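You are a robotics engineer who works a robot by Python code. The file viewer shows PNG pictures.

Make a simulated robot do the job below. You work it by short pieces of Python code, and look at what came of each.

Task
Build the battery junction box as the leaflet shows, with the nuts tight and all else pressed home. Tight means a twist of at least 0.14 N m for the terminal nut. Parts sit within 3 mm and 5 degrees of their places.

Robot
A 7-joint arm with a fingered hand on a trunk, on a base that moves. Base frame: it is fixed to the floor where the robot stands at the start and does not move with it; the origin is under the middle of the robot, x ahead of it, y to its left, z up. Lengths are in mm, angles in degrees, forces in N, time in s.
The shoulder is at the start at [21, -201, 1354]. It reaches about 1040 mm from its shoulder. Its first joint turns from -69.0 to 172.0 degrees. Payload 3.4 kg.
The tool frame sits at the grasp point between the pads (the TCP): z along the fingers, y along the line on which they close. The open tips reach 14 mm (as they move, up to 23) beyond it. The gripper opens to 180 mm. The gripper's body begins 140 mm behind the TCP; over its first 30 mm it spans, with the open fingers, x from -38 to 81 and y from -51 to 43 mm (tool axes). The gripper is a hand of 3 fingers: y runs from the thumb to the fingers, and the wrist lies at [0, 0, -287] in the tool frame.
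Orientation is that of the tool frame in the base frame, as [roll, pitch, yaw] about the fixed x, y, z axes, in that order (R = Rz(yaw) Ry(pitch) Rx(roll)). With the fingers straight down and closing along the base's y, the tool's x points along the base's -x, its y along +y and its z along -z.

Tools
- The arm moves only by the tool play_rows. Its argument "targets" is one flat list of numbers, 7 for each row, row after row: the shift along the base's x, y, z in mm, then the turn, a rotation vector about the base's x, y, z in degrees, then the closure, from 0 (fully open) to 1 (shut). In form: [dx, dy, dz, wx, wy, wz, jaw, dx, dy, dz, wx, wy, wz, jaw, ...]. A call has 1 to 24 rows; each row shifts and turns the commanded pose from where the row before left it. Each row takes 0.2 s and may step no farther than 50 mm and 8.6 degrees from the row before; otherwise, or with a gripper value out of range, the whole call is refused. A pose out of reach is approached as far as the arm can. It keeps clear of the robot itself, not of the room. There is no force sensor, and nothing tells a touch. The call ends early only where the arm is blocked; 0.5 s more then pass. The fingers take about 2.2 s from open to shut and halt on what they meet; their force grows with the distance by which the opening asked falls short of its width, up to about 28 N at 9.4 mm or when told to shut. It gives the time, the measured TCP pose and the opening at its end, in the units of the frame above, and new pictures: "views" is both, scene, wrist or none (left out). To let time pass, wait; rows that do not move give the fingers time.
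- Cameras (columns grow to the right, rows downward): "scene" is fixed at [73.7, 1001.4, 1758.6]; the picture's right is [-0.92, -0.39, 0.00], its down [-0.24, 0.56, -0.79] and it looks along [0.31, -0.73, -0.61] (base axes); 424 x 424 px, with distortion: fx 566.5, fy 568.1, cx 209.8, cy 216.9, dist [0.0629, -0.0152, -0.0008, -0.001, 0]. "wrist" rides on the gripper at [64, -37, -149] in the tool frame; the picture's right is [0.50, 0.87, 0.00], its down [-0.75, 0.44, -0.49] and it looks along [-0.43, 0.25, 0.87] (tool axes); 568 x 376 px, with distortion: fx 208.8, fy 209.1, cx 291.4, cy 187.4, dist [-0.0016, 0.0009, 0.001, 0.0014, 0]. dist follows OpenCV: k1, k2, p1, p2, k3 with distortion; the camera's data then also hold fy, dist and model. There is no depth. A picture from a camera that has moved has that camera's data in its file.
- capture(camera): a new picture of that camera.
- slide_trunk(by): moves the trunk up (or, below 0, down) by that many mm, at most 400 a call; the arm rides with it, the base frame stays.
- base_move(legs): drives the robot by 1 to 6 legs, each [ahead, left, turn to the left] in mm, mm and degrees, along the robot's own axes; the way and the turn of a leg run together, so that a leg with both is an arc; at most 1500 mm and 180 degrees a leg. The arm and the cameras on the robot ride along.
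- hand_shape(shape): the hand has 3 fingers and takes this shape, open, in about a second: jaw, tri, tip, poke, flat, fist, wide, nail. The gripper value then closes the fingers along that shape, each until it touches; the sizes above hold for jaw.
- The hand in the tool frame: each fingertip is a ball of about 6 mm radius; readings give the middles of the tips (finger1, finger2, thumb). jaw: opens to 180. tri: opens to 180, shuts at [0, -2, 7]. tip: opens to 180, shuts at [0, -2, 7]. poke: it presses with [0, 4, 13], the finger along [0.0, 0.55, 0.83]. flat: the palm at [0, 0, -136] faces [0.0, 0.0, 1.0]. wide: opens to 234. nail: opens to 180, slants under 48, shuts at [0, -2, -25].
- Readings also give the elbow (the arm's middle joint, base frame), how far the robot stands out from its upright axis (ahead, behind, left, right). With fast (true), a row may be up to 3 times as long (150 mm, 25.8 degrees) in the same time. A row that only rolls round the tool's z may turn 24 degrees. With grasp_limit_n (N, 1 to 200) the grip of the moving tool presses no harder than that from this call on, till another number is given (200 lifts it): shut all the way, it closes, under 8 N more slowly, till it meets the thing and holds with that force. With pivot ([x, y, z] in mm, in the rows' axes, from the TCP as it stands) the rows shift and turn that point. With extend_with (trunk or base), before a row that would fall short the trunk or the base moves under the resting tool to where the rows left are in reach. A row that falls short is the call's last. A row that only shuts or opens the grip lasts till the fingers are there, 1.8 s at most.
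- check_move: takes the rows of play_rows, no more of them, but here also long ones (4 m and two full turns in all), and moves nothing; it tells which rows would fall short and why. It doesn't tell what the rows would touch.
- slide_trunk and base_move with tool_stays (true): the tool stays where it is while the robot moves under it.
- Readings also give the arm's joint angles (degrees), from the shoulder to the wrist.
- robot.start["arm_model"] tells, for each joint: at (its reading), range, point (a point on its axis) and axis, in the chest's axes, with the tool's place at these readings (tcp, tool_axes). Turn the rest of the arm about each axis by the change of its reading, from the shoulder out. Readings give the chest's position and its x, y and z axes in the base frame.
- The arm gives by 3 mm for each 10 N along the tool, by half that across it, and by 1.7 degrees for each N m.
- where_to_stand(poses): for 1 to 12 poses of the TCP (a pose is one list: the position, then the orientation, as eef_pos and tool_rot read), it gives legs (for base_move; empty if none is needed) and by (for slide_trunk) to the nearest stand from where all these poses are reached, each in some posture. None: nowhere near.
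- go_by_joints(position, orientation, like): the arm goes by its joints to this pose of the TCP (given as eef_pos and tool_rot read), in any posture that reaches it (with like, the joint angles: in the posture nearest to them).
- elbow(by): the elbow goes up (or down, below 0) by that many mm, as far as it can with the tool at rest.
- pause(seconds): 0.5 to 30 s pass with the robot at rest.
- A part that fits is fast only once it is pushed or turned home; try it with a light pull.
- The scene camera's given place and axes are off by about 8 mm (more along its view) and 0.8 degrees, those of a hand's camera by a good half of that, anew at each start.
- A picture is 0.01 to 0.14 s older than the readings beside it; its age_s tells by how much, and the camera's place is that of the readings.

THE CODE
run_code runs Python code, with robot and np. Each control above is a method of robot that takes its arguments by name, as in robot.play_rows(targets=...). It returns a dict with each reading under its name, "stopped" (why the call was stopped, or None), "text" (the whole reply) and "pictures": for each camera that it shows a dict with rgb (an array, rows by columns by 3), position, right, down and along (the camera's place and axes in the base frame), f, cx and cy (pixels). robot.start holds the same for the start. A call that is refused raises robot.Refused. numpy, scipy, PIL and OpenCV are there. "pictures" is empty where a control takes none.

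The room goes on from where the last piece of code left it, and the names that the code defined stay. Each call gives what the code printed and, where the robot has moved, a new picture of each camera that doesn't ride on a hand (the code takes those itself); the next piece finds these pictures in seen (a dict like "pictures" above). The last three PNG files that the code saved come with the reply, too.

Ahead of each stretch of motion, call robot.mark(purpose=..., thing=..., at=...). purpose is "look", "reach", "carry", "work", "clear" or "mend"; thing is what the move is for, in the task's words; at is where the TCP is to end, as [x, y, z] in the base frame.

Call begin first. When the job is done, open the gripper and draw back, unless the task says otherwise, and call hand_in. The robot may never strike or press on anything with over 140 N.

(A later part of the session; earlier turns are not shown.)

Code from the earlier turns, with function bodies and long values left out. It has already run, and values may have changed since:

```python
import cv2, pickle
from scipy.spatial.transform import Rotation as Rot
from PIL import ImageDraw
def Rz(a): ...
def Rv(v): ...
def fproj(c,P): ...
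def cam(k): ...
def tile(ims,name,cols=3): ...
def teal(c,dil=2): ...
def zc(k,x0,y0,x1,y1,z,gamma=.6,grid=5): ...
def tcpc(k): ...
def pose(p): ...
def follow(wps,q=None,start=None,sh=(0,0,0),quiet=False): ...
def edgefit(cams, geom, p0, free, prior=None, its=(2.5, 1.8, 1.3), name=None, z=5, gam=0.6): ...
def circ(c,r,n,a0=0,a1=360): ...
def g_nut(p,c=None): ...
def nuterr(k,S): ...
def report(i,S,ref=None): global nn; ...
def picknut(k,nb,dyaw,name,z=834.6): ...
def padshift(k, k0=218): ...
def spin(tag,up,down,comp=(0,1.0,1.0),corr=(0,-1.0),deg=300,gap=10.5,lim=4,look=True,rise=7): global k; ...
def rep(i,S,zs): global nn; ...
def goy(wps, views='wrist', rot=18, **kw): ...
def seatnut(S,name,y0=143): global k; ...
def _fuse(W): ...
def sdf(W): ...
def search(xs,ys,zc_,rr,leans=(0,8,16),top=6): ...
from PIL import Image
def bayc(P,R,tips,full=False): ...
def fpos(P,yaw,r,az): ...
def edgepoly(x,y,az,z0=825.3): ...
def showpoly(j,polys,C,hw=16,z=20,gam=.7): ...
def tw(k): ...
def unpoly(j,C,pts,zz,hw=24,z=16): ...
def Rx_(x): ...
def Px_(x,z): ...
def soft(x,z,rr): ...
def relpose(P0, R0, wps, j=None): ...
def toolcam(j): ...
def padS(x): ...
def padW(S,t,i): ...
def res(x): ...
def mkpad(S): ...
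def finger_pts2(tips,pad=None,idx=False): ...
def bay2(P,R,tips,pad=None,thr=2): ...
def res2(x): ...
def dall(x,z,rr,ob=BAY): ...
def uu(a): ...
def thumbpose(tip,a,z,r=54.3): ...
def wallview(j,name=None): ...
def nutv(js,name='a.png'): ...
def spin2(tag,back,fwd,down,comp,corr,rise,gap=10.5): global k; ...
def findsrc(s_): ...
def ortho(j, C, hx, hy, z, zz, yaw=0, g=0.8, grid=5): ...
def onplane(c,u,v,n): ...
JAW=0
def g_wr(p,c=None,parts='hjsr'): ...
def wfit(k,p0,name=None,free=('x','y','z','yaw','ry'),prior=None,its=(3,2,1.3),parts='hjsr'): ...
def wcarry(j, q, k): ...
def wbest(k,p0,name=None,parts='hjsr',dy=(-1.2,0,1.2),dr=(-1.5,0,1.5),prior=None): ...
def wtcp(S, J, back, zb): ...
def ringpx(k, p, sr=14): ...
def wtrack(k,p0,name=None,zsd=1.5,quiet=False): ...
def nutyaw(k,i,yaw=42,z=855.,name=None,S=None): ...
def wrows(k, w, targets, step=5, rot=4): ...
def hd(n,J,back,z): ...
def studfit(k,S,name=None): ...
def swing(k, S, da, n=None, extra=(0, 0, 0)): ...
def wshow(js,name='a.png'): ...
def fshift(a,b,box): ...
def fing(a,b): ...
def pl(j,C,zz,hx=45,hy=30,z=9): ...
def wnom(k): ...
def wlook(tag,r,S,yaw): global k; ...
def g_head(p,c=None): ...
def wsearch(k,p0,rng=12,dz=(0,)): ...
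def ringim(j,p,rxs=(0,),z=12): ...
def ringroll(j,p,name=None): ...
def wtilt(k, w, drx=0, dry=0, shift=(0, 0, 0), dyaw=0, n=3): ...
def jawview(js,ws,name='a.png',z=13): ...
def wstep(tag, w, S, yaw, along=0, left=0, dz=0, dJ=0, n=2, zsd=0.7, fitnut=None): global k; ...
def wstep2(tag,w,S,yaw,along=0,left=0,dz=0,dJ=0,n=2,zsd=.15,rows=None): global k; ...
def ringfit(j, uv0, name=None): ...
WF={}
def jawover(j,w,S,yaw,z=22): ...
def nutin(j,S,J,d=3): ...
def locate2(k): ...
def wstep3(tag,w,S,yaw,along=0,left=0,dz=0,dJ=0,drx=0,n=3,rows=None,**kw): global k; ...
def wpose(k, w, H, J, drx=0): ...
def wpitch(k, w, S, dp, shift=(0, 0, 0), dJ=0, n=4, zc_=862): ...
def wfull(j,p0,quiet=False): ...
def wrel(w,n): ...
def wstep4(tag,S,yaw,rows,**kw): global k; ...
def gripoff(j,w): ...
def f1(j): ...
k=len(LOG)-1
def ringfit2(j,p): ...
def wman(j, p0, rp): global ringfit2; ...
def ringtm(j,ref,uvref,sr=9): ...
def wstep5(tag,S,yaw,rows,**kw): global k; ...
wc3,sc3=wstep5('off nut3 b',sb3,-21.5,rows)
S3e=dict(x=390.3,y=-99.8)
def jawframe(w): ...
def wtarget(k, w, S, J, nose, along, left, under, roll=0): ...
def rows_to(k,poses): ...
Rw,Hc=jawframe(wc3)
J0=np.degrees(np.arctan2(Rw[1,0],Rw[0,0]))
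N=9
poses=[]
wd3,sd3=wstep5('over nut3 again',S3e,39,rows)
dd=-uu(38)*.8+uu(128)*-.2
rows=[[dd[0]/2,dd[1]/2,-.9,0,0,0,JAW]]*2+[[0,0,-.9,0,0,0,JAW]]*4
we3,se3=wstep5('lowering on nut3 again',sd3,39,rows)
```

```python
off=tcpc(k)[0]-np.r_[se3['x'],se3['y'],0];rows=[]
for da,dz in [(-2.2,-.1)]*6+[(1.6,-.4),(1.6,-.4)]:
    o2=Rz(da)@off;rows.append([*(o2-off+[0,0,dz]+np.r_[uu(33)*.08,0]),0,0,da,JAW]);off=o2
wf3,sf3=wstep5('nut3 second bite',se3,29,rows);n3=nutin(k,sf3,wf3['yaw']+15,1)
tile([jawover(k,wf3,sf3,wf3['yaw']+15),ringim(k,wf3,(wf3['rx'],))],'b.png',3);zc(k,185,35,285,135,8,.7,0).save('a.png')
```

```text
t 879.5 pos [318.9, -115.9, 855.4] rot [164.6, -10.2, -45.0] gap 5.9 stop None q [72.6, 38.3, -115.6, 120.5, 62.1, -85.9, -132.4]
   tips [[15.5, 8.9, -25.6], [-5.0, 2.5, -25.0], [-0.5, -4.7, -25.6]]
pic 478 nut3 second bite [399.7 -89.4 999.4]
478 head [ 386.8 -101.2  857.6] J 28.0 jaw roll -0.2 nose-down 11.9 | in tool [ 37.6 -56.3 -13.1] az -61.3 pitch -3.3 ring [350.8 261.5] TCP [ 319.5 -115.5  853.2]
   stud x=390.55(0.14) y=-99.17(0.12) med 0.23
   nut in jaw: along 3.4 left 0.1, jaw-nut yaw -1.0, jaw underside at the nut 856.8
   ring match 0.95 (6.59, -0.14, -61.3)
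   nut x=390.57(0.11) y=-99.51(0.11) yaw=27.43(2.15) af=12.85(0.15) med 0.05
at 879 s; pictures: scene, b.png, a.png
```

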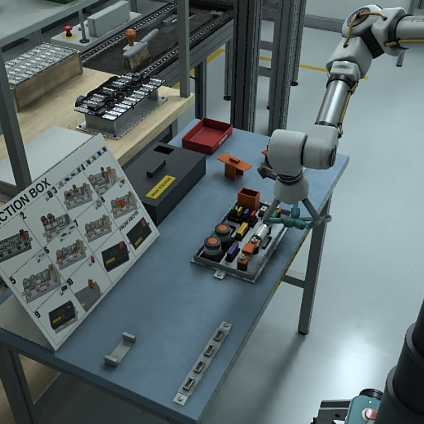

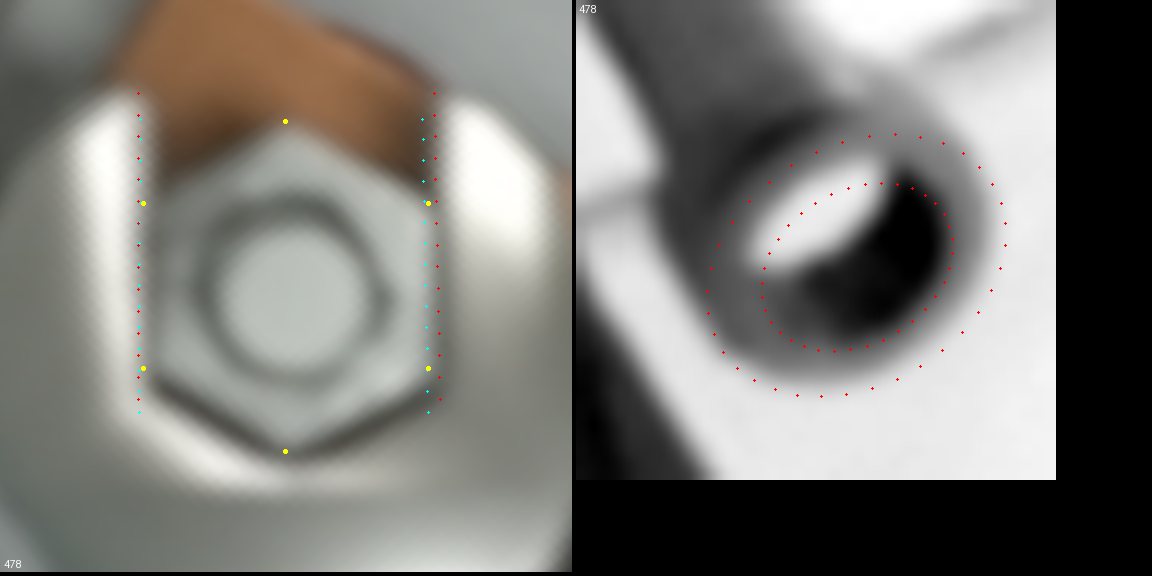

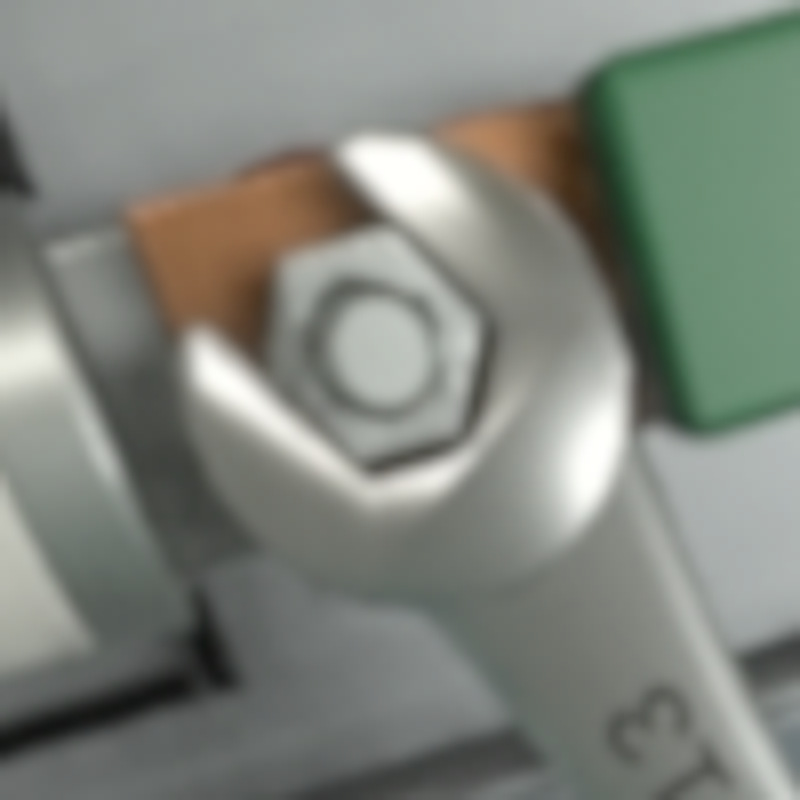

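```python
K3=k;Sx=dict(x=390.4,y=-99.5)
off=tcpc(k)[0]-np.r_[Sx['x'],Sx['y'],859.5];rows=[];Jc=28.
for i in range(11):
    v=np.r_[uu(Jc+90)*(-1.0 if i<3 else 0),-30/11];o2=Rv(v)@off;rows.append([*(o2-off+[0,0,.15 if i<3 else 0]),*v,JAW]);off=o2;Jc-=30/11
wg3,sg3=wstep5('nut3 swing d',sf3,0,rows);n3=nutin(k,sg3,wg3['yaw']+15,3);fing(K3,k)
wshow((K3,k));tile([f1(j) for j in (K3,k,459,446)],'b.png',4)
```

```text
t 882.1 pos [321.5, -78.3, 852.6] rot [167.4, -10.9, -75.3] gap 5.9 stop None q [68.7, 35.9, -107.7, 115.3, 68.8, -86.1, -107.7]
   tips [[15.5, 8.9, -25.6], [-5.0, 2.5, -25.0], [-0.5, -4.7, -25.6]]
pic 479 nut3 swing d [ 397.1  -97.3 1000. ]
479 head [387.2 -99.8 861.5] J -1.3 jaw roll -0.3 nose-down 7.9 | in tool [ 37.5 -56.3 -14.5] az -61.2 pitch -2.0 ring [350.6 258.8] TCP [321.6 -79.3 852.6]
   stud x=390.28(0.08) y=-99.82(0.09) med 0.11
   nut in jaw: along 3.2 left 0.0, jaw-nut yaw -1.4, jaw underside at the nut 861.1
   ring match 0.79 (6.48, -0.27, -61.2)
   nut x=390.52(0.06) y=-100.01(0.11) yaw=-2.03(2.23) af=12.77(0.11) med 0.09
   finger1 [-0.2  0.3] thumb [-0.4 -0.9] finger2 [0.3 0.9]
at 882 s; pictures: scene, a.png, b.png
```

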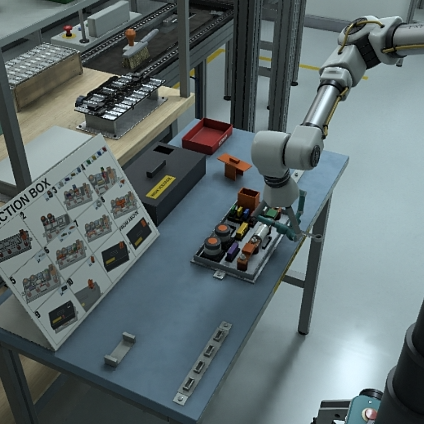

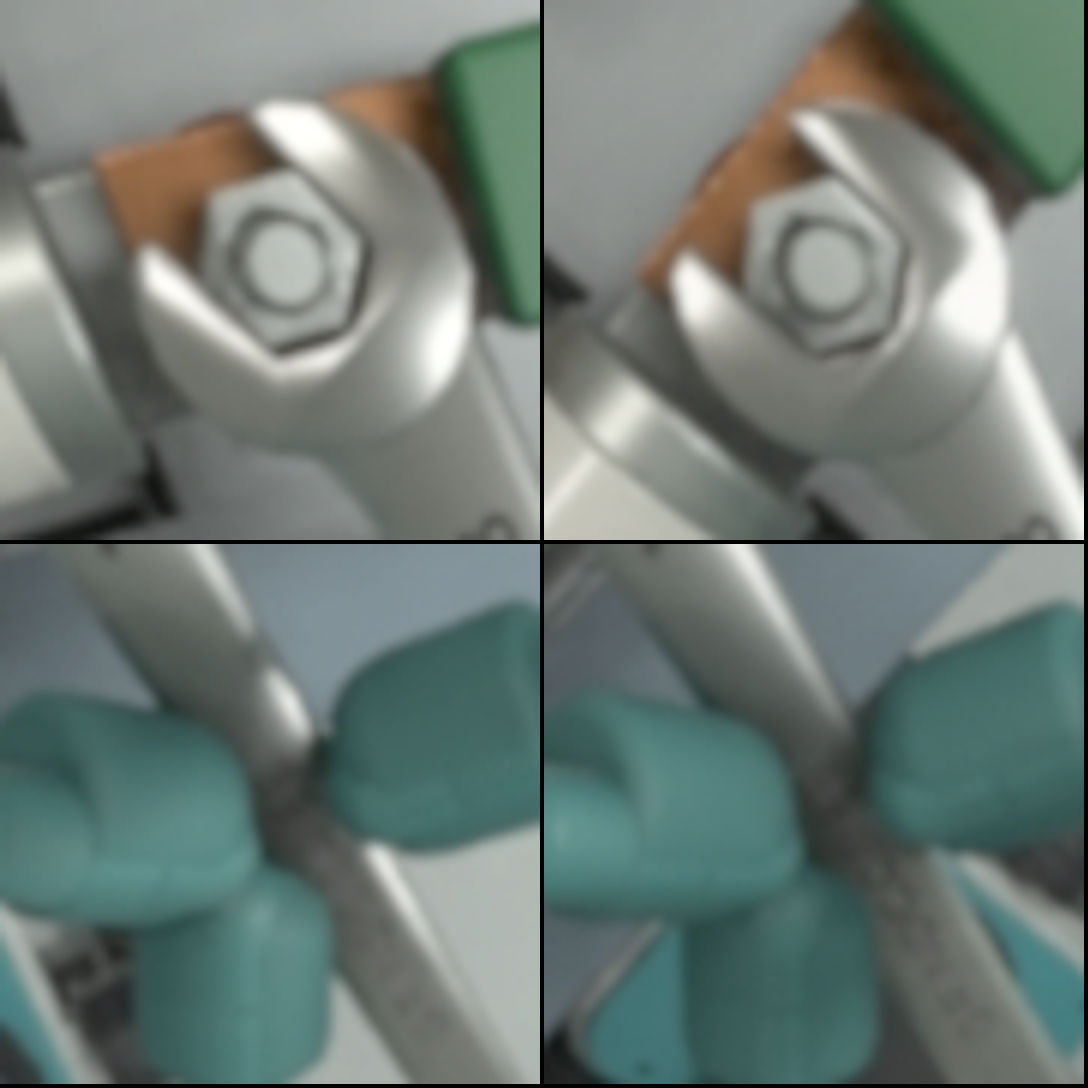

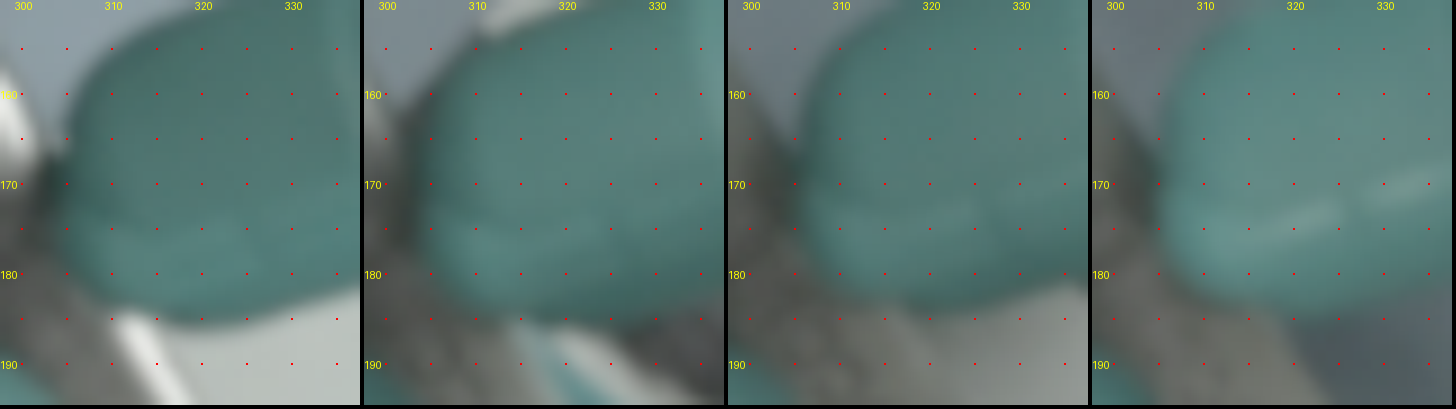

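```python
wh3,sh3=wstep5('nut3 swing e',sg3,-21,swing(k,dict(x=390.4,y=-99.8),-21.5,8,(0,0,-1.2)));n3=nutin(k,sh3,wh3['yaw']+15,1);fing(K3,k)
wshow((K3,k-1,k));tile([f1(j) for j in (K3,k,459,446)],'b.png',4)
```

```text
t 884.2 pos [333.5, -54.4, 851.6] rot [167.4, -11.0, -96.9] gap 5.9 stop None q [66.6, 34.2, -102.2, 109.6, 74.5, -85.4, -92.0]
   tips [[15.5, 8.9, -25.6], [-5.0, 2.5, -25.0], [-0.5, -4.7, -25.6]]
pic 480 nut3 swing e [ 396.7  -99.4 1000. ]
480 head [387.2 -98.9 859.8] J -22.8 jaw roll -0.2 nose-down 8.6 | in tool [ 37.6 -57.4 -13.7] az -61.6 pitch -2.7 ring [351.6 259.2] TCP [332.9 -55.3 851.8]
   stud x=390.15(0.07) y=-99.97(0.09) med 0.06
   nut in jaw: along 2.9 left 0.1, jaw-nut yaw -1.8, jaw underside at the nut 859.3
   ring match 0.86 (6.5, 0.82, -61.6)
   nut x=389.62(0.07) y=-99.99(0.10) yaw=-20.17(1.88) af=14.13(0.11) med 0.05
   finger1 [-0.2  0.3] thumb [-0.4 -1.4] finger2 [0.2 0.1]
at 884 s; pictures: scene, a.png, b.png
```

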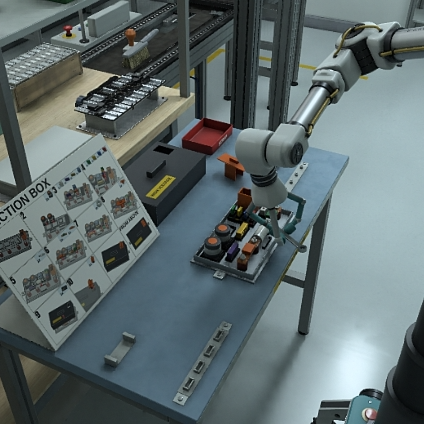

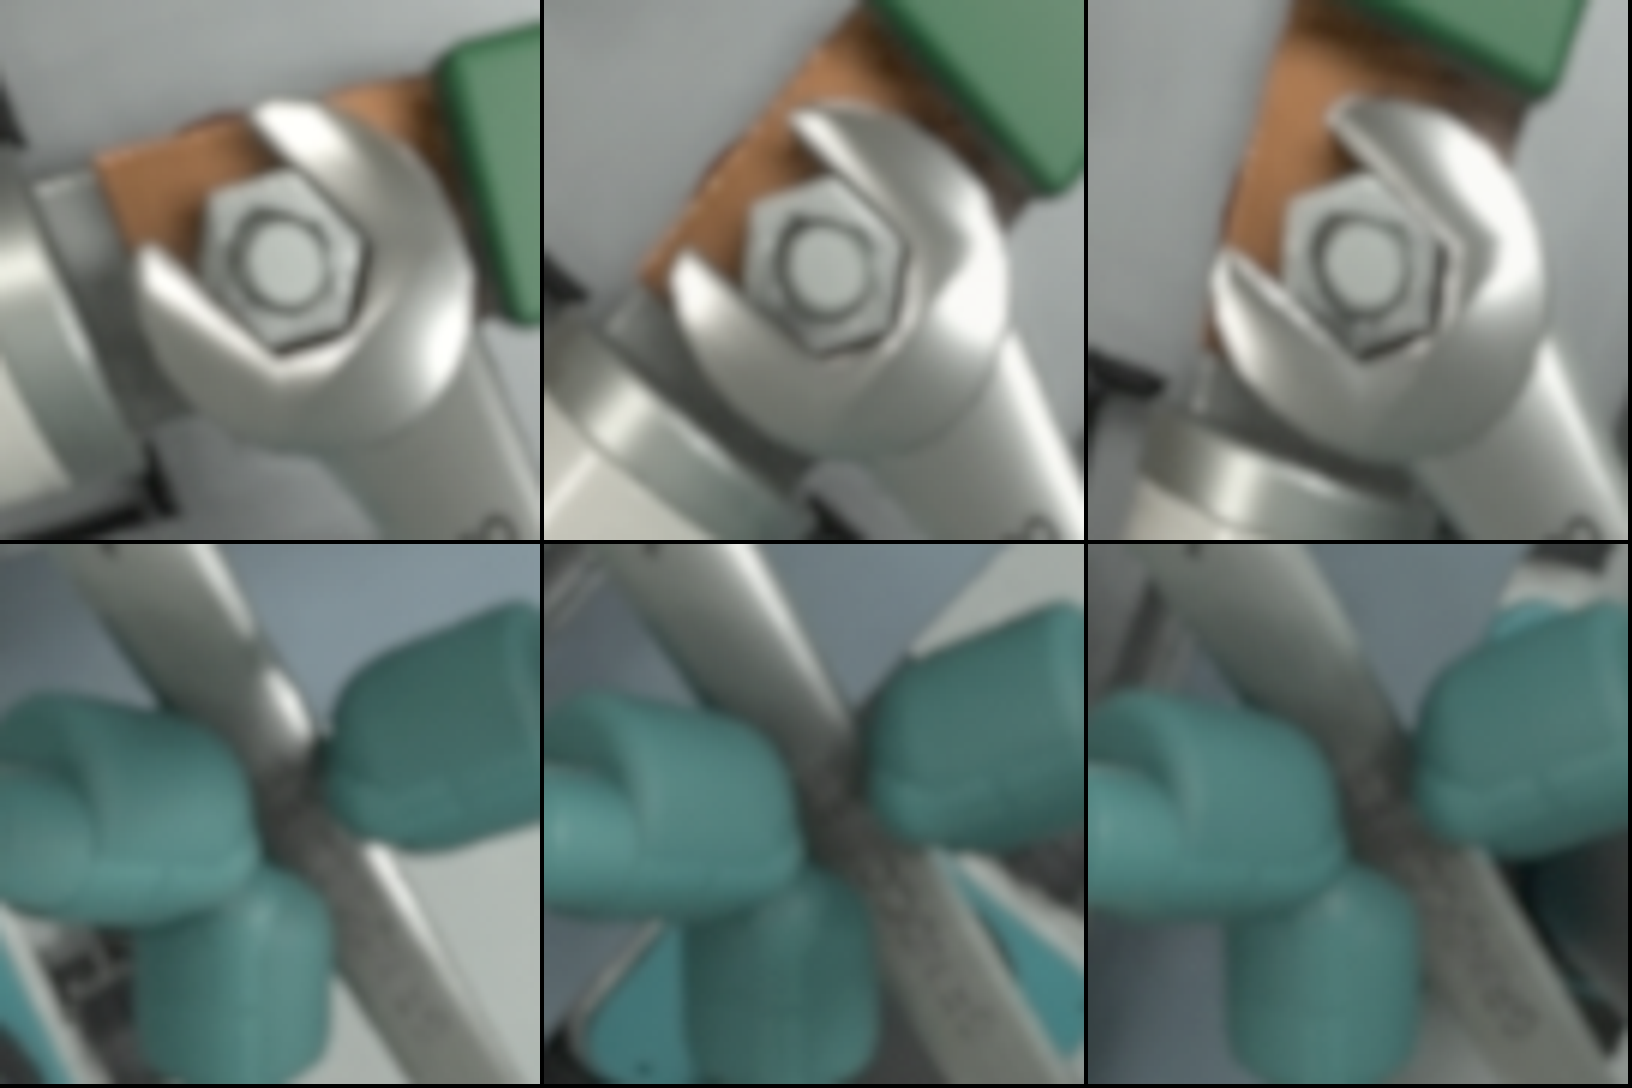

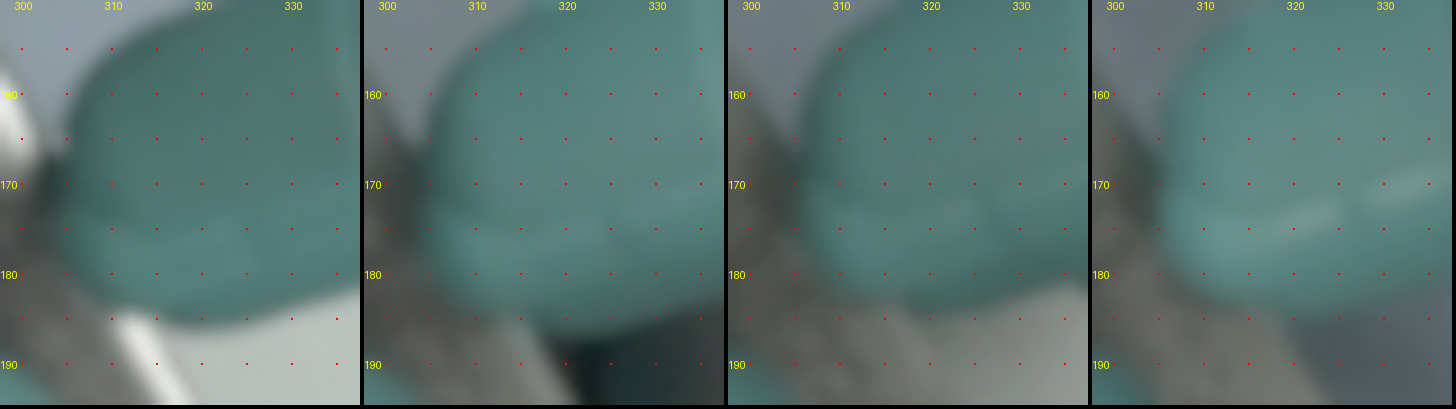

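```python
SS=[(398.1,54.3),(394.5,-16.0),(390.3,-99.8),(387.1,-170.0)]
for i,S in enumerate(SS):
    out=[]
    for j in range(377,481):
        try: c=cam(j)
        except: continue
        if c['rgb'].shape[1]!=568: continue
        uv=fproj(c,np.array([[*S,861.8],[*S,862.8]]));lat=np.linalg.norm(c['position'][:2]-S)
        if 12<uv[0,0]<556 and 12<uv[0,1]<364 and not teal(c,6)[int(uv[0,1]),int(uv[0,0])]: out.append((round(float(np.linalg.norm(uv[1]-uv[0])),2),j,int(lat),uv[0].round().astype(int).tolist()))
    print(i+1,sorted(out)[::-1][:14])
```

```text
1 [(3.26, 433, 76, [527, 15]), (1.56, 471, 153, [74, 272]), (1.55, 451, 82, [78, 78]), (1.5, 479, 149, [75, 267]), (1.44, 450, 80, [87, 76]), (1.39, 454, 69, [68, 81]), (1.38, 455, 68, [70, 83]), (1.34, 453, 67, [72, 79]), (1.29, 449, 84, [94, 79]), (1.28, 452, 67, [76, 80]), (1.26, 456, 67, [80, 108]), (1.2, 472, 156, [149, 281]), (1.13, 473, 157, [174, 283]), (1.12, 480, 150, [169, 286])]
2 [(1.85, 465, 79, [24, 72]), (1.78, 464, 77, [29, 67]), (1.65, 470, 76, [35, 108]), (1.64, 463, 77, [37, 75]), (1.55, 467, 63, [14, 69]), (1.54, 477, 73, [39, 94]), (1.54, 466, 64, [13, 68]), (1.5, 462, 78, [43, 69]), (1.45, 469, 70, [30, 112]), (1.33, 478, 73, [62, 127]), (1.33, 476, 71, [53, 94]), (0.91, 472, 86, [179, 206]), (0.89, 473, 87, [195, 210]), (0.79, 480, 79, [191, 208])]
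3 [(1.99, 420, 99, [78, 20]), (1.87, 419, 102, [77, 42]), (1.34, 387, 130, [492, 48]), (1.11, 384, 156, [486, 126]), (1.05, 456, 86, [372, 50]), (1.05, 383, 156, [480, 127]), (1.04, 402, 176, [468, 184]), (1.03, 399, 175, [467, 183]), (1.02, 396, 175, [466, 182]), (1.01, 393, 175, [465, 183]), (1.0, 390, 175, [464, 181]), (0.94, 455, 86, [368, 78]), (0.91, 453, 87, [367, 79]), (0.89, 454, 85, [364, 83])]
4 [(1.59, 456, 157, [469, 30]), (1.48, 451, 142, [471, 76]), (1.41, 450, 144, [468, 84]), (1.35, 402, 242, [543, 192]), (1.34, 455, 156, [456, 76]), (1.34, 399, 242, [542, 191]), (1.32, 396, 242, [541, 190]), (1.31, 393, 241, [539, 191]), (1.3, 453, 157, [453, 79]), (1.29, 390, 242, [538, 189]), (1.27, 454, 155, [450, 83]), (1.27, 452, 157, [450, 76]), (1.26, 449, 140, [457, 84]), (0.97, 469, 89, [344, 61])]
at 884 s; pictures: none, as the robot has not moved
```

```python
ims=[]
for i,j in ((0,451),(0,456),(1,477),(1,478),(1,473),(1,480),(2,420),(2,419),(2,456),(2,453),(3,456),(3,469)):
    c=cam(j);S=SS[i];a=np.degrees(np.arctan2(*(np.array(S)-c['position'][:2])[::-1]))
    # vertical plane through the stud, facing the camera
    e=np.r_[uu(a-90),0];X,Z=np.meshgrid(np.arange(-13,13,.07),np.arange(884,838,-.07*1.3));Pw=np.array([*S,0])+X[...,None]*e+Z[...,None]*np.array([0,0,1.])
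    uv=fproj(c,Pw.reshape(-1,3)).reshape(*X.shape,2).astype('f4');im=cv2.remap(c['rgb'],uv[...,0],uv[...,1],cv2.INTER_CUBIC)
    I=Image.fromarray((255*(im/255.)**.8).astype('u1'));dr=ImageDraw.Draw(I);dr.text((3,3),'nut%d pic %d'%(i+1,j),fill=(255,255,0))
    for z in (869.5,861.8,855): y=(884-z)/(.07*1.3);dr.line([0,y,25,y],fill=(255,0,0));dr.line([I.width/2-4,y,I.width/2+4,y],fill=(255,0,0))
    ims.append(I)
tile(ims,'a.png',4)
```

```text
at 884 s; pictures: a.png
```

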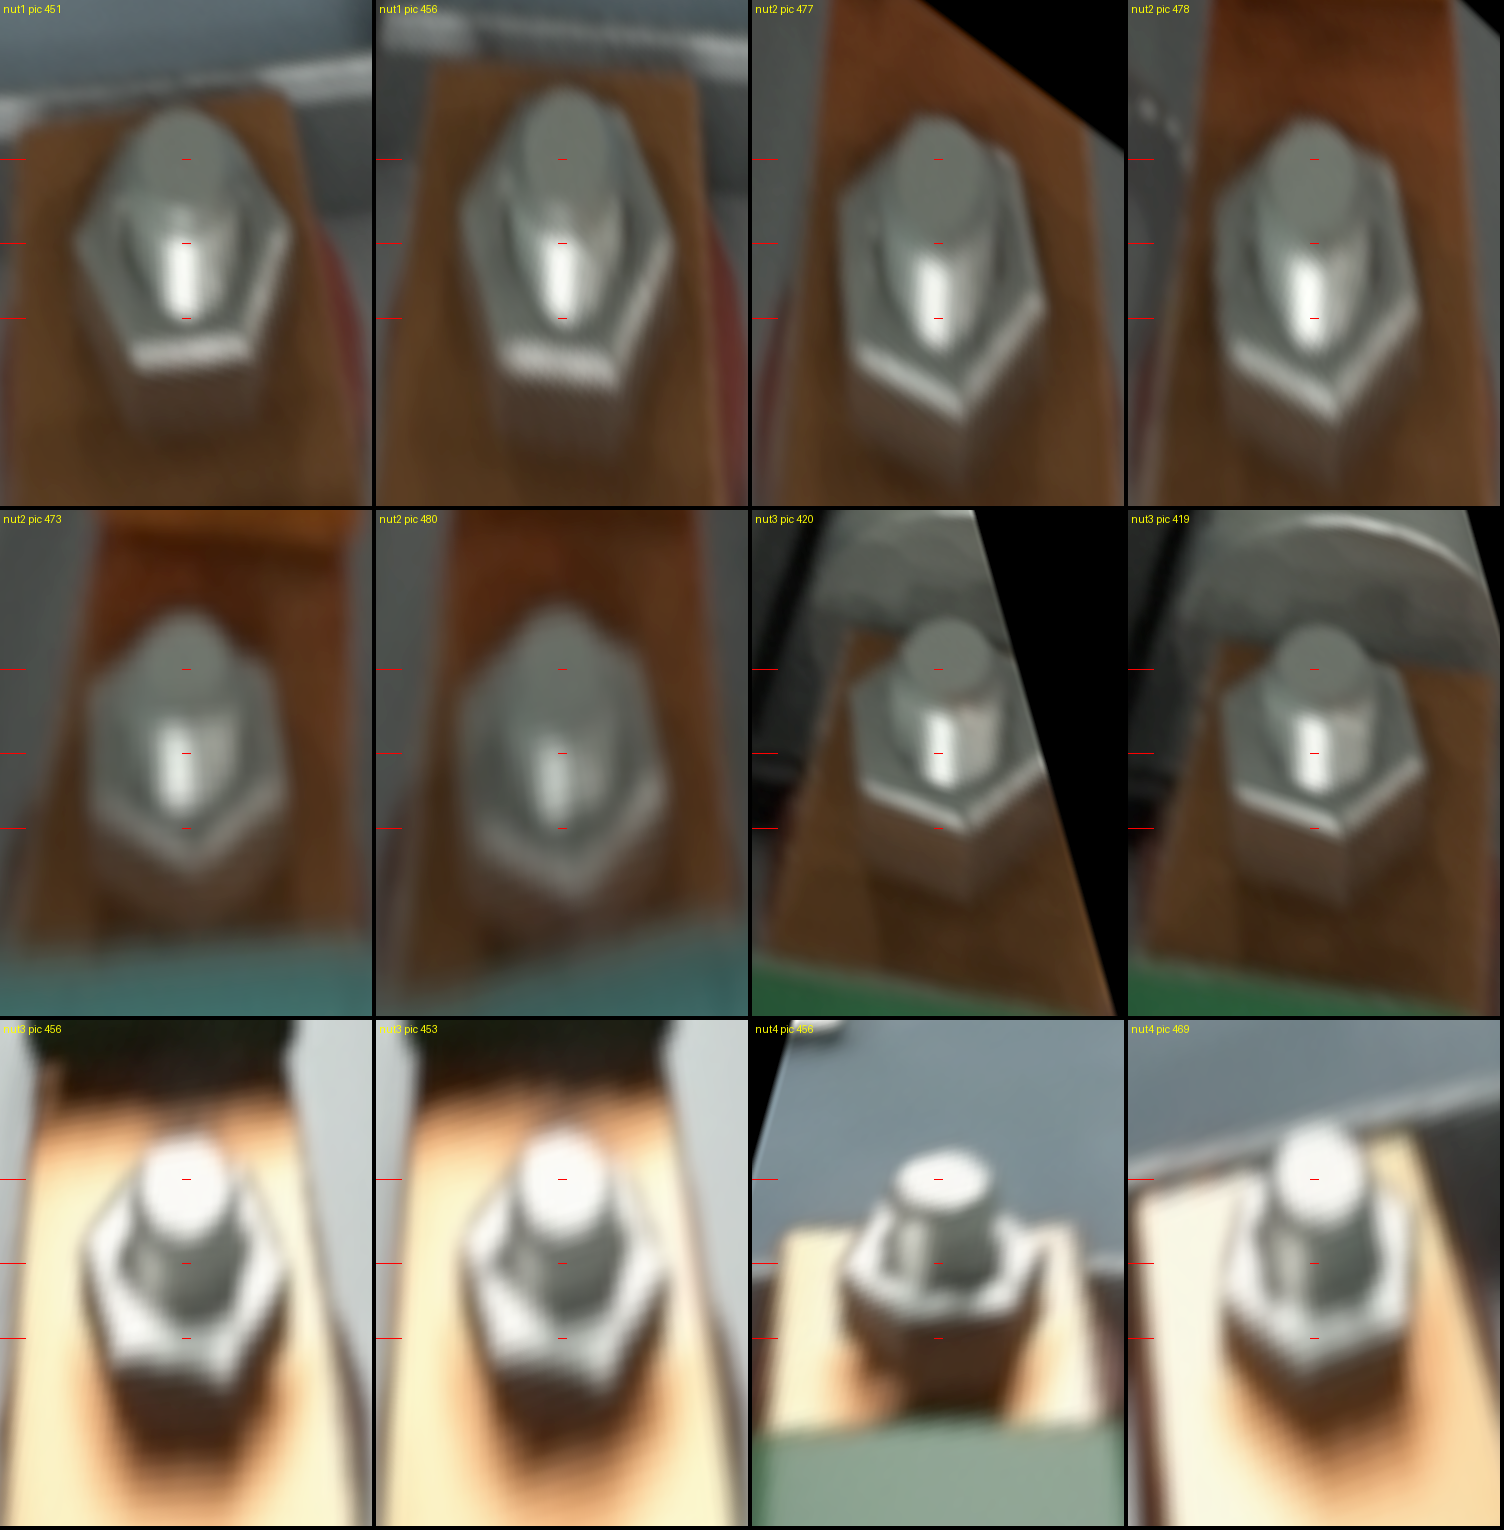

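```python
def nuth(i,j,yaw,name=None):
    c=cam(j);S=SS[i]
    def g(p,_):
        A=g_nut(dict(p,h=6.5),c);B=circ((p['x'],p['y'],869.5),p['r'],24);return np.r_[A[0][:30],B[0]],np.r_[A[1][:30],B[1]]
    print('nut',i+1,j,end=' ');return edgefit([c],g,dict(x=S[0],y=S[1],z=855.3,yaw=yaw,af=13.,h=6.8,d=8.3,r=3.2),['x','y','z','yaw','af','r'],its=(2,1.5,1.2),name=name,z=12)
for i,j,yw in ((0,451,0),(0,454,0),(0,456,0),(0,450,0),(1,477,-21),(1,478,-21),(1,470,-21),(1,464,-21),(1,480,-21),(2,420,47),(2,419,47),(2,456,47),(2,453,47),(2,455,47),(2,387,47),(3,456,4),(3,469,4),(3,451,4)):
    try: nuth(i,j,yw,{420:'a.png',478:'b.png',456:'c.png'}.get(j) if i in (1,2) else None)
    except Exception as e: print(e)
```

```text
nut 1 451 x=398.05(0.07) y=54.50(0.08) z=855.53(0.17) yaw=-4.51(1.48) af=13.36(0.12) r=2.97(0.07) med 0.07
nut 1 454 x=398.28(0.05) y=54.15(0.07) z=856.90(0.19) yaw=-4.13(1.35) af=13.28(0.08) r=3.90(0.07) med 0.06
nut 1 456 x=398.45(0.05) y=54.25(0.06) z=856.85(0.16) yaw=-3.65(1.36) af=13.27(0.08) r=3.83(0.06) med 0.07
nut 1 450 x=398.08(0.07) y=54.52(0.08) z=855.59(0.16) yaw=-4.19(1.57) af=13.40(0.11) r=3.06(0.07) med 0.05
nut 2 477 x=394.50(0.05) y=-16.60(0.13) z=855.66(0.26) yaw=-19.37(1.30) af=13.25(0.08) r=2.96(0.09) med 0.10
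nut 2 478 x=394.43(0.05) y=-16.74(0.10) z=855.60(0.24) yaw=-19.95(1.49) af=13.27(0.09) r=2.90(0.07) med 0.11
nut 2 470 x=394.62(0.04) y=-16.43(0.06) z=857.00(0.14) yaw=-19.37(1.47) af=13.22(0.08) r=3.62(0.05) med 0.10
nut 2 464 x=394.62(0.04) y=-15.72(0.11) z=855.60(0.21) yaw=-19.60(1.12) af=13.32(0.07) r=3.00(0.08) med 0.07
nut 2 480 x=394.26(0.07) y=-16.32(0.11) z=856.57(0.25) yaw=-20.25(2.07) af=13.85(0.13) r=3.82(0.10) med 0.08
nut 3 420 x=390.47(0.07) y=-99.65(0.15) z=855.65(0.33) yaw=47.30(3.26) af=11.78(0.20) r=3.50(0.09) med 0.03
nut 3 419 x=390.75(0.05) y=-99.90(0.09) z=857.46(0.14) yaw=45.52(1.61) af=13.33(0.09) r=3.56(0.07) med 0.09
nut 3 456 x=390.43(0.08) y=-99.51(0.10) z=855.95(0.23) yaw=43.93(3.19) af=12.12(0.16) r=3.13(0.08) med 0.12
nut 3 453 x=390.08(0.09) y=-99.76(0.13) z=857.40(0.31) yaw=45.93(3.49) af=13.22(0.19) r=3.16(0.11) med 0.20
nut 3 455 x=390.21(0.10) y=-99.55(0.10) z=855.82(0.23) yaw=45.01(2.70) af=12.13(0.19) r=3.18(0.08) med 0.10
nut 3 387 x=389.52(0.07) y=-100.40(0.09) z=856.27(0.20) yaw=47.54(2.33) af=12.40(0.12) r=3.08(0.07) med 0.09
nut 4 456 x=386.80(0.06) y=-169.91(0.11) z=855.75(0.14) yaw=10.21(2.58) af=12.17(0.12) r=3.07(0.07) med 0.10
nut 4 469 x=386.91(0.09) y=-170.59(0.15) z=856.00(0.31) yaw=4.63(3.53) af=12.89(0.16) r=3.30(0.11) med 0.13
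nut 4 451 x=386.41(0.07) y=-169.14(0.10) z=855.63(0.15) yaw=7.00(3.01) af=12.20(0.14) r=3.05(0.06) med 0.09
at 884 s; pictures: b.png, a.png, c.png
```

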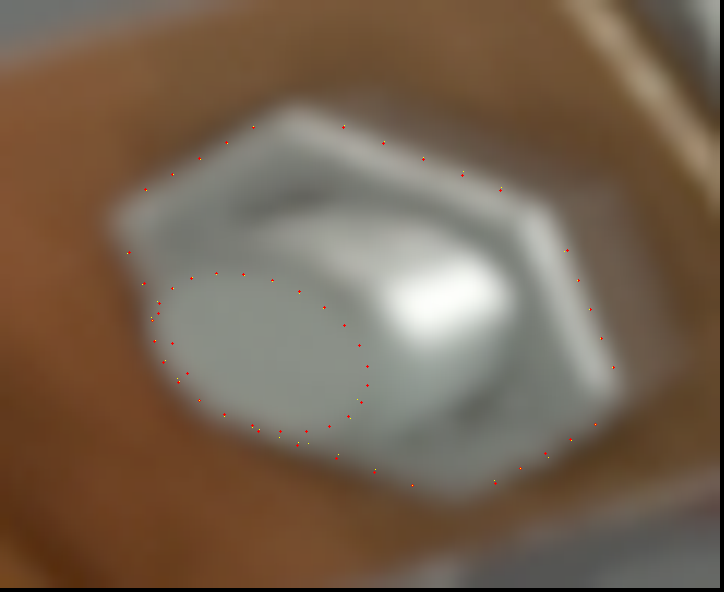

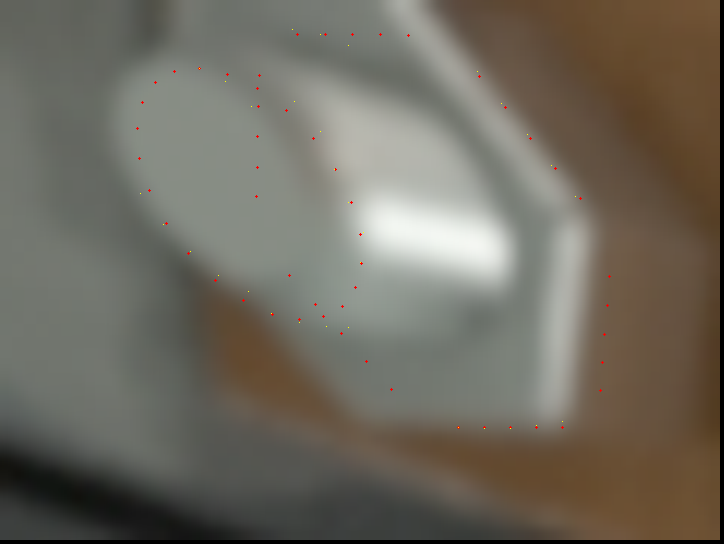

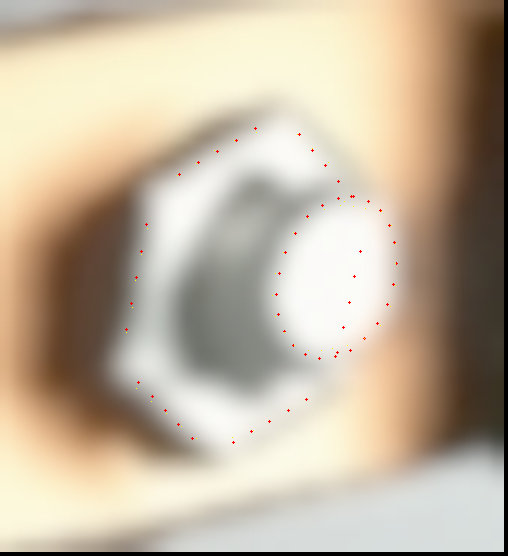

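```python
KR,WR=476,dict(WF[476]);wfree=wcarry(KR,WR,k)
P0,R0=tcpc(k);Sv=np.r_[390.3,-99.8,0]
poses=[]
for a in (1.3,2.6): poses.append((Sv+Rz(a)@(P0-Sv),Rz(a)@R0))
Pb,Rb=poses[-1];d=np.r_[-uu(-20.5),0]
for b,z in ((3,.4),(7,1),(11,1.6),(14,2.6)): poses.append((Pb+d*b+[0,0,z],Rb))
Rw,Hc=jawframe(wfree);print(np.degrees(np.arctan2(Rw[1,0],Rw[0,0])),np.degrees(np.arcsin(-Rw[2,0])));wrel(wfree,dict(S3e,yaw=-20.5))
N=9
for i in range(1,N+1):
    t=i/N;s=np.clip((t-.35)/.65,0,1)
    poses.append(wtarget(k,wfree,S3e,-20.3+(38.6+20.3)*t,10+2.5*t,16.8+(4.0-16.8)*s,0,860+7.5*min(1,t*3)-1.7*s**2,0))
rows=rows_to(k,poses);print(np.round(rows,1))
robot.mark(purpose="work",thing="terminal nut",at=poses[-1][0].tolist())
wi3,si3=wstep5('over nut3 third',S3e,39.5,rows);n3=nutin(k,si3,39,0)
tile([jawover(k,wi3,si3,39.5),ringim(k,wi3,(wi3['rx'],))],'b.png',3);ortho(k,(si3['x'],si3['y']),26,26,14,865,yaw=-2.7,g=.7).save('a.png')
```

```text
-23.64864217690093 9.722623681005697
   nut in jaw: along 3.6 left 1.0, jaw-nut yaw -3.1, jaw underside at the nut 857.9
[[-1.  -1.3  0.  -0.  -0.   1.3  1. ]
 [-1.  -1.3  0.   0.   0.   1.3  1. ]
 [-2.8  1.1  0.4  0.   0.   0.   1. ]
 [-3.7  1.4  0.6  0.   0.   0.   1. ]
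 [-3.7  1.4  0.6  0.   0.   0.   1. ]
 [-2.8  1.1  1.   0.   0.   0.   1. ]
 [-3.6 -8.8  4.9  0.1  0.5  7.3  1. ]
 [-3.8 -8.9  2.9  0.1  0.3  6.5  1. ]
 [-2.8 -9.3  2.9  0.   0.3  6.5  1. ]
 [ 0.1 -9.4  0.  -0.   0.3  6.5  1. ]
 [ 1.4 -9.  -0.2 -0.   0.3  6.5  1. ]
 [ 2.4 -8.6 -0.3 -0.1  0.3  6.5  1. ]
 [ 3.3 -8.  -0.4 -0.1  0.3  6.5  1. ]
 [ 4.  -7.4 -0.5 -0.1  0.2  6.5  1. ]
 [ 4.7 -6.7 -0.7 -0.2  0.2  6.5  1. ]]
t 887.9 pos [324.3, -128.0, 863.2] rot [164.6, -10.4, -34.2] gap 5.9 stop None q [73.6, 40.2, -117.4, 123.4, 57.5, -86.1, -140.9]
   tips [[15.5, 8.9, -25.6], [-5.0, 2.5, -25.0], [-0.5, -4.7, -25.6]]
pic 481 over nut3 third [ 397.9  -88.1 1005.6]
481 head [ 389.  -100.5  865.9] J 38.7 jaw roll -0.5 nose-down 11.6 | in tool [ 38.2 -57.2 -13.4] az -61.0 pitch -3.1 ring [351.1 261. ] TCP [ 324.6 -127.8  861.2]
   stud x=390.45(0.10) y=-99.75(0.14) med 0.14
   nut in jaw: along 2.6 left -0.3, jaw-nut yaw -0.9, jaw underside at the nut 865.5
   ring match 0.98 (6.41, 0.91, -61.0)
   nut x=390.37(0.17) y=-100.09(0.14) yaw=41.83(3.13) af=13.14(0.20) med 0.24
at 888 s; pictures: scene, b.png, a.png
```

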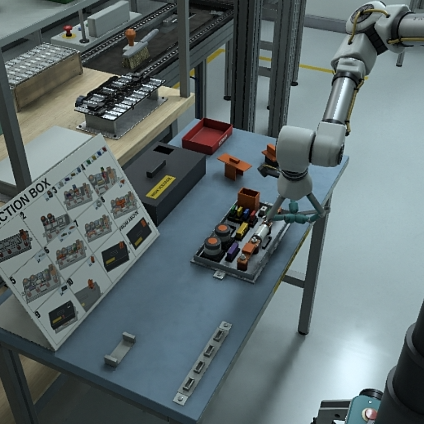

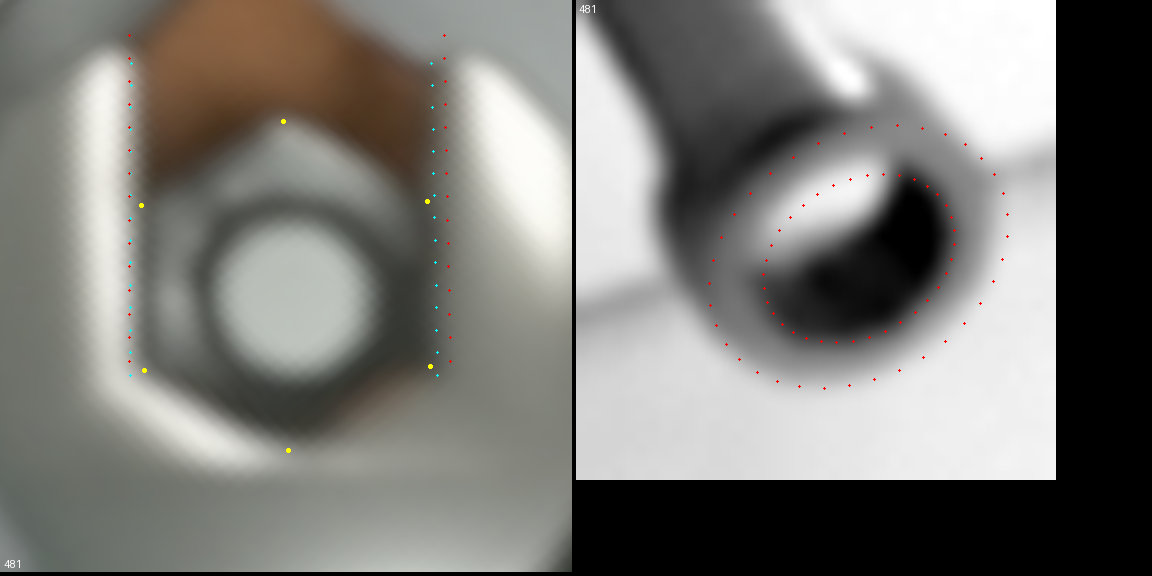

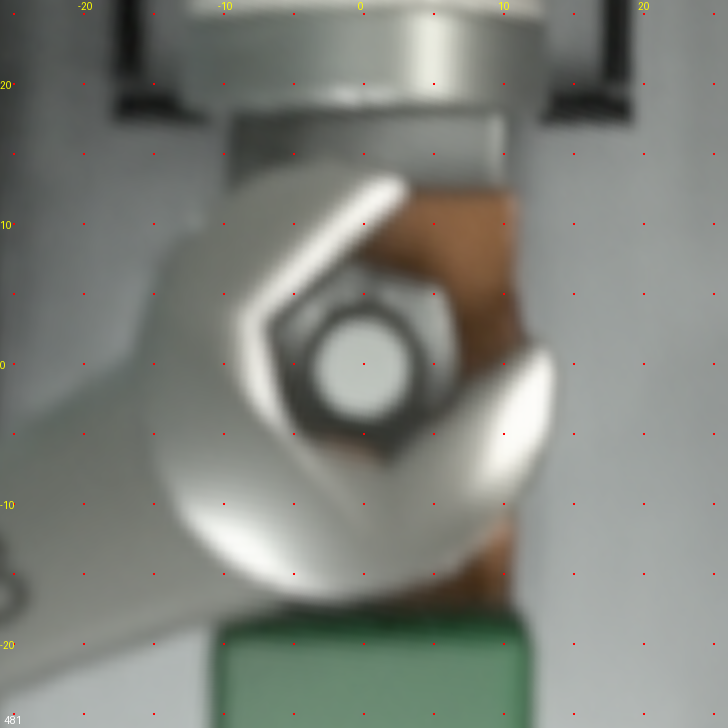

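```python
KR,WR=k,dict(wi3)
dd=-uu(38.7)*1.1+uu(128.7)*-.1
rows=[[dd[0]/2,dd[1]/2,-1.1,0,0,0,JAW]]*2+[[0,0,-1.0,0,0,0,JAW]]*4
wj3,sj3=wstep5('lowering on nut3 third',si3,39.5,rows);n3=nutin(k,sj3,39,0)
tile([jawover(k,wj3,sj3,39.5),ringim(k,wj3,(wj3['rx'],))],'b.png',3)
```

```text
t 889.4 pos [325.1, -129.7, 858.4] rot [164.6, -10.3, -34.4] gap 6.0 stop None q [73.2, 40.3, -117.6, 122.8, 57.1, -85.5, -141.2]
   tips [[15.5, 8.9, -25.6], [-5.0, 2.5, -25.0], [-0.5, -4.7, -25.6]]
pic 482 lowering on nut3 third [ 398.8  -88.9 1001. ]
482 head [ 387.7 -101.8  862.1] J 38.9 jaw roll -0.8 nose-down 10.4 | in tool [ 37.5 -56.7 -15. ] az -61.1 pitch -1.7 ring [350.4 259.8] TCP [ 324.1 -129.3  856. ]
   stud x=390.51(0.09) y=-99.38(0.09) med 0.10
   nut in jaw: along 3.8 left 0.1, jaw-nut yaw -0.6, jaw underside at the nut 861.4
   ring match 0.99 (6.07, 0.01, -61.1)
   nut x=390.03(0.07) y=-98.93(0.16) yaw=37.84(2.03) af=13.89(0.13) med 0.04
at 890 s; pictures: scene, b.png
```

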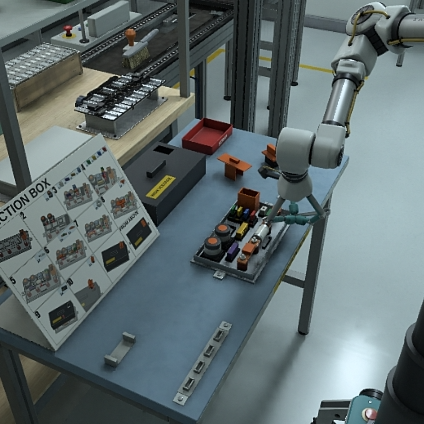

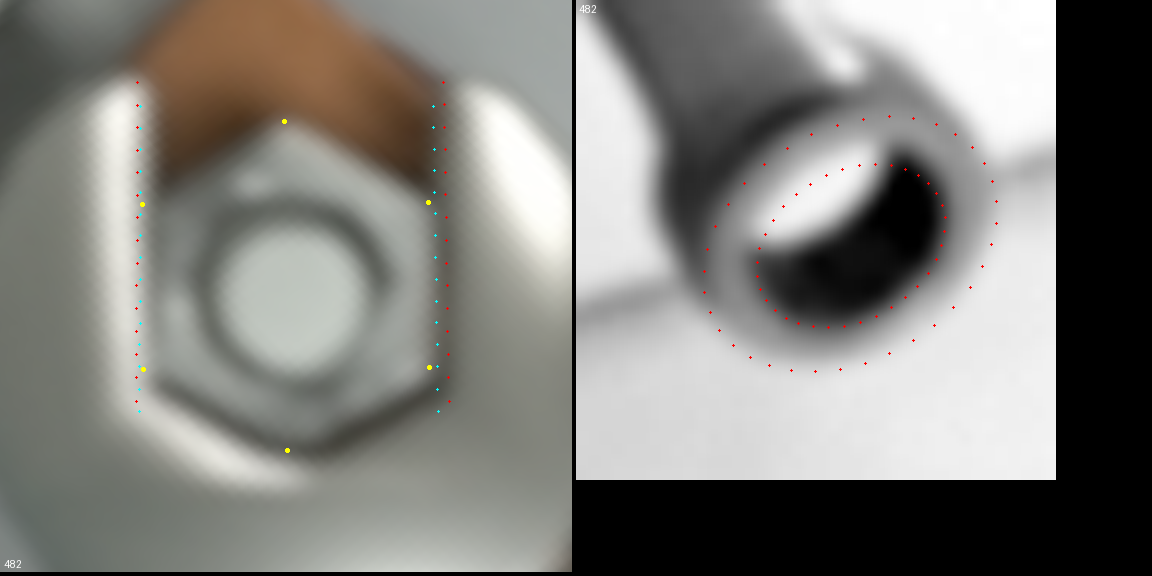

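```python
off=tcpc(k)[0]-np.r_[sj3['x'],sj3['y'],0];rows=[]
for da,dz in [(-2.2,-.1)]*6+[(1.6,-.4),(1.6,-.4)]:
    o2=Rz(da)@off;rows.append([*(o2-off+[0,0,dz]+np.r_[uu(33)*.03,0]),0,0,da,JAW]);off=o2
wk3,sk3=wstep5('nut3 third bite',sj3,29,rows);n3=nutin(k,sk3,wk3['yaw']+15,1)
tile([jawover(k,wk3,sk3,wk3['yaw']+15),ringim(k,wk3,(wk3['rx'],))],'b.png',3);tile([zc(j,185,35,285,135,7,.7,0) for j in (478,k)],'a.png',2)
```

```text
t 891.6 pos [319.4, -116.9, 855.0] rot [164.8, -10.3, -44.3] gap 6.0 stop None q [71.7, 38.8, -114.7, 120.9, 60.9, -86.5, -133.0]
   tips [[15.5, 8.9, -25.6], [-5.0, 2.5, -25.0], [-0.5, -4.7, -25.6]]
pic 483 nut3 third bite [398.8 -90.3 998.5]
483 head [ 387.4 -101.1  857.6] J 28.8 jaw roll -0.4 nose-down 11.2 | in tool [ 37.7 -56.9 -13.7] az -61.2 pitch -2.8 ring [350.8 260.5] TCP [ 319.8 -116.8  852.5]
   stud x=390.55(0.09) y=-99.12(0.10) med 0.12
   nut in jaw: along 3.0 left 0.2, jaw-nut yaw -0.2, jaw underside at the nut 857.0
   ring match 0.97 (6.3, 0.34, -61.2)
   nut x=390.49(0.10) y=-99.39(0.10) yaw=27.18(1.99) af=12.85(0.14) med 0.02
at 892 s; pictures: scene, b.png, a.png
```

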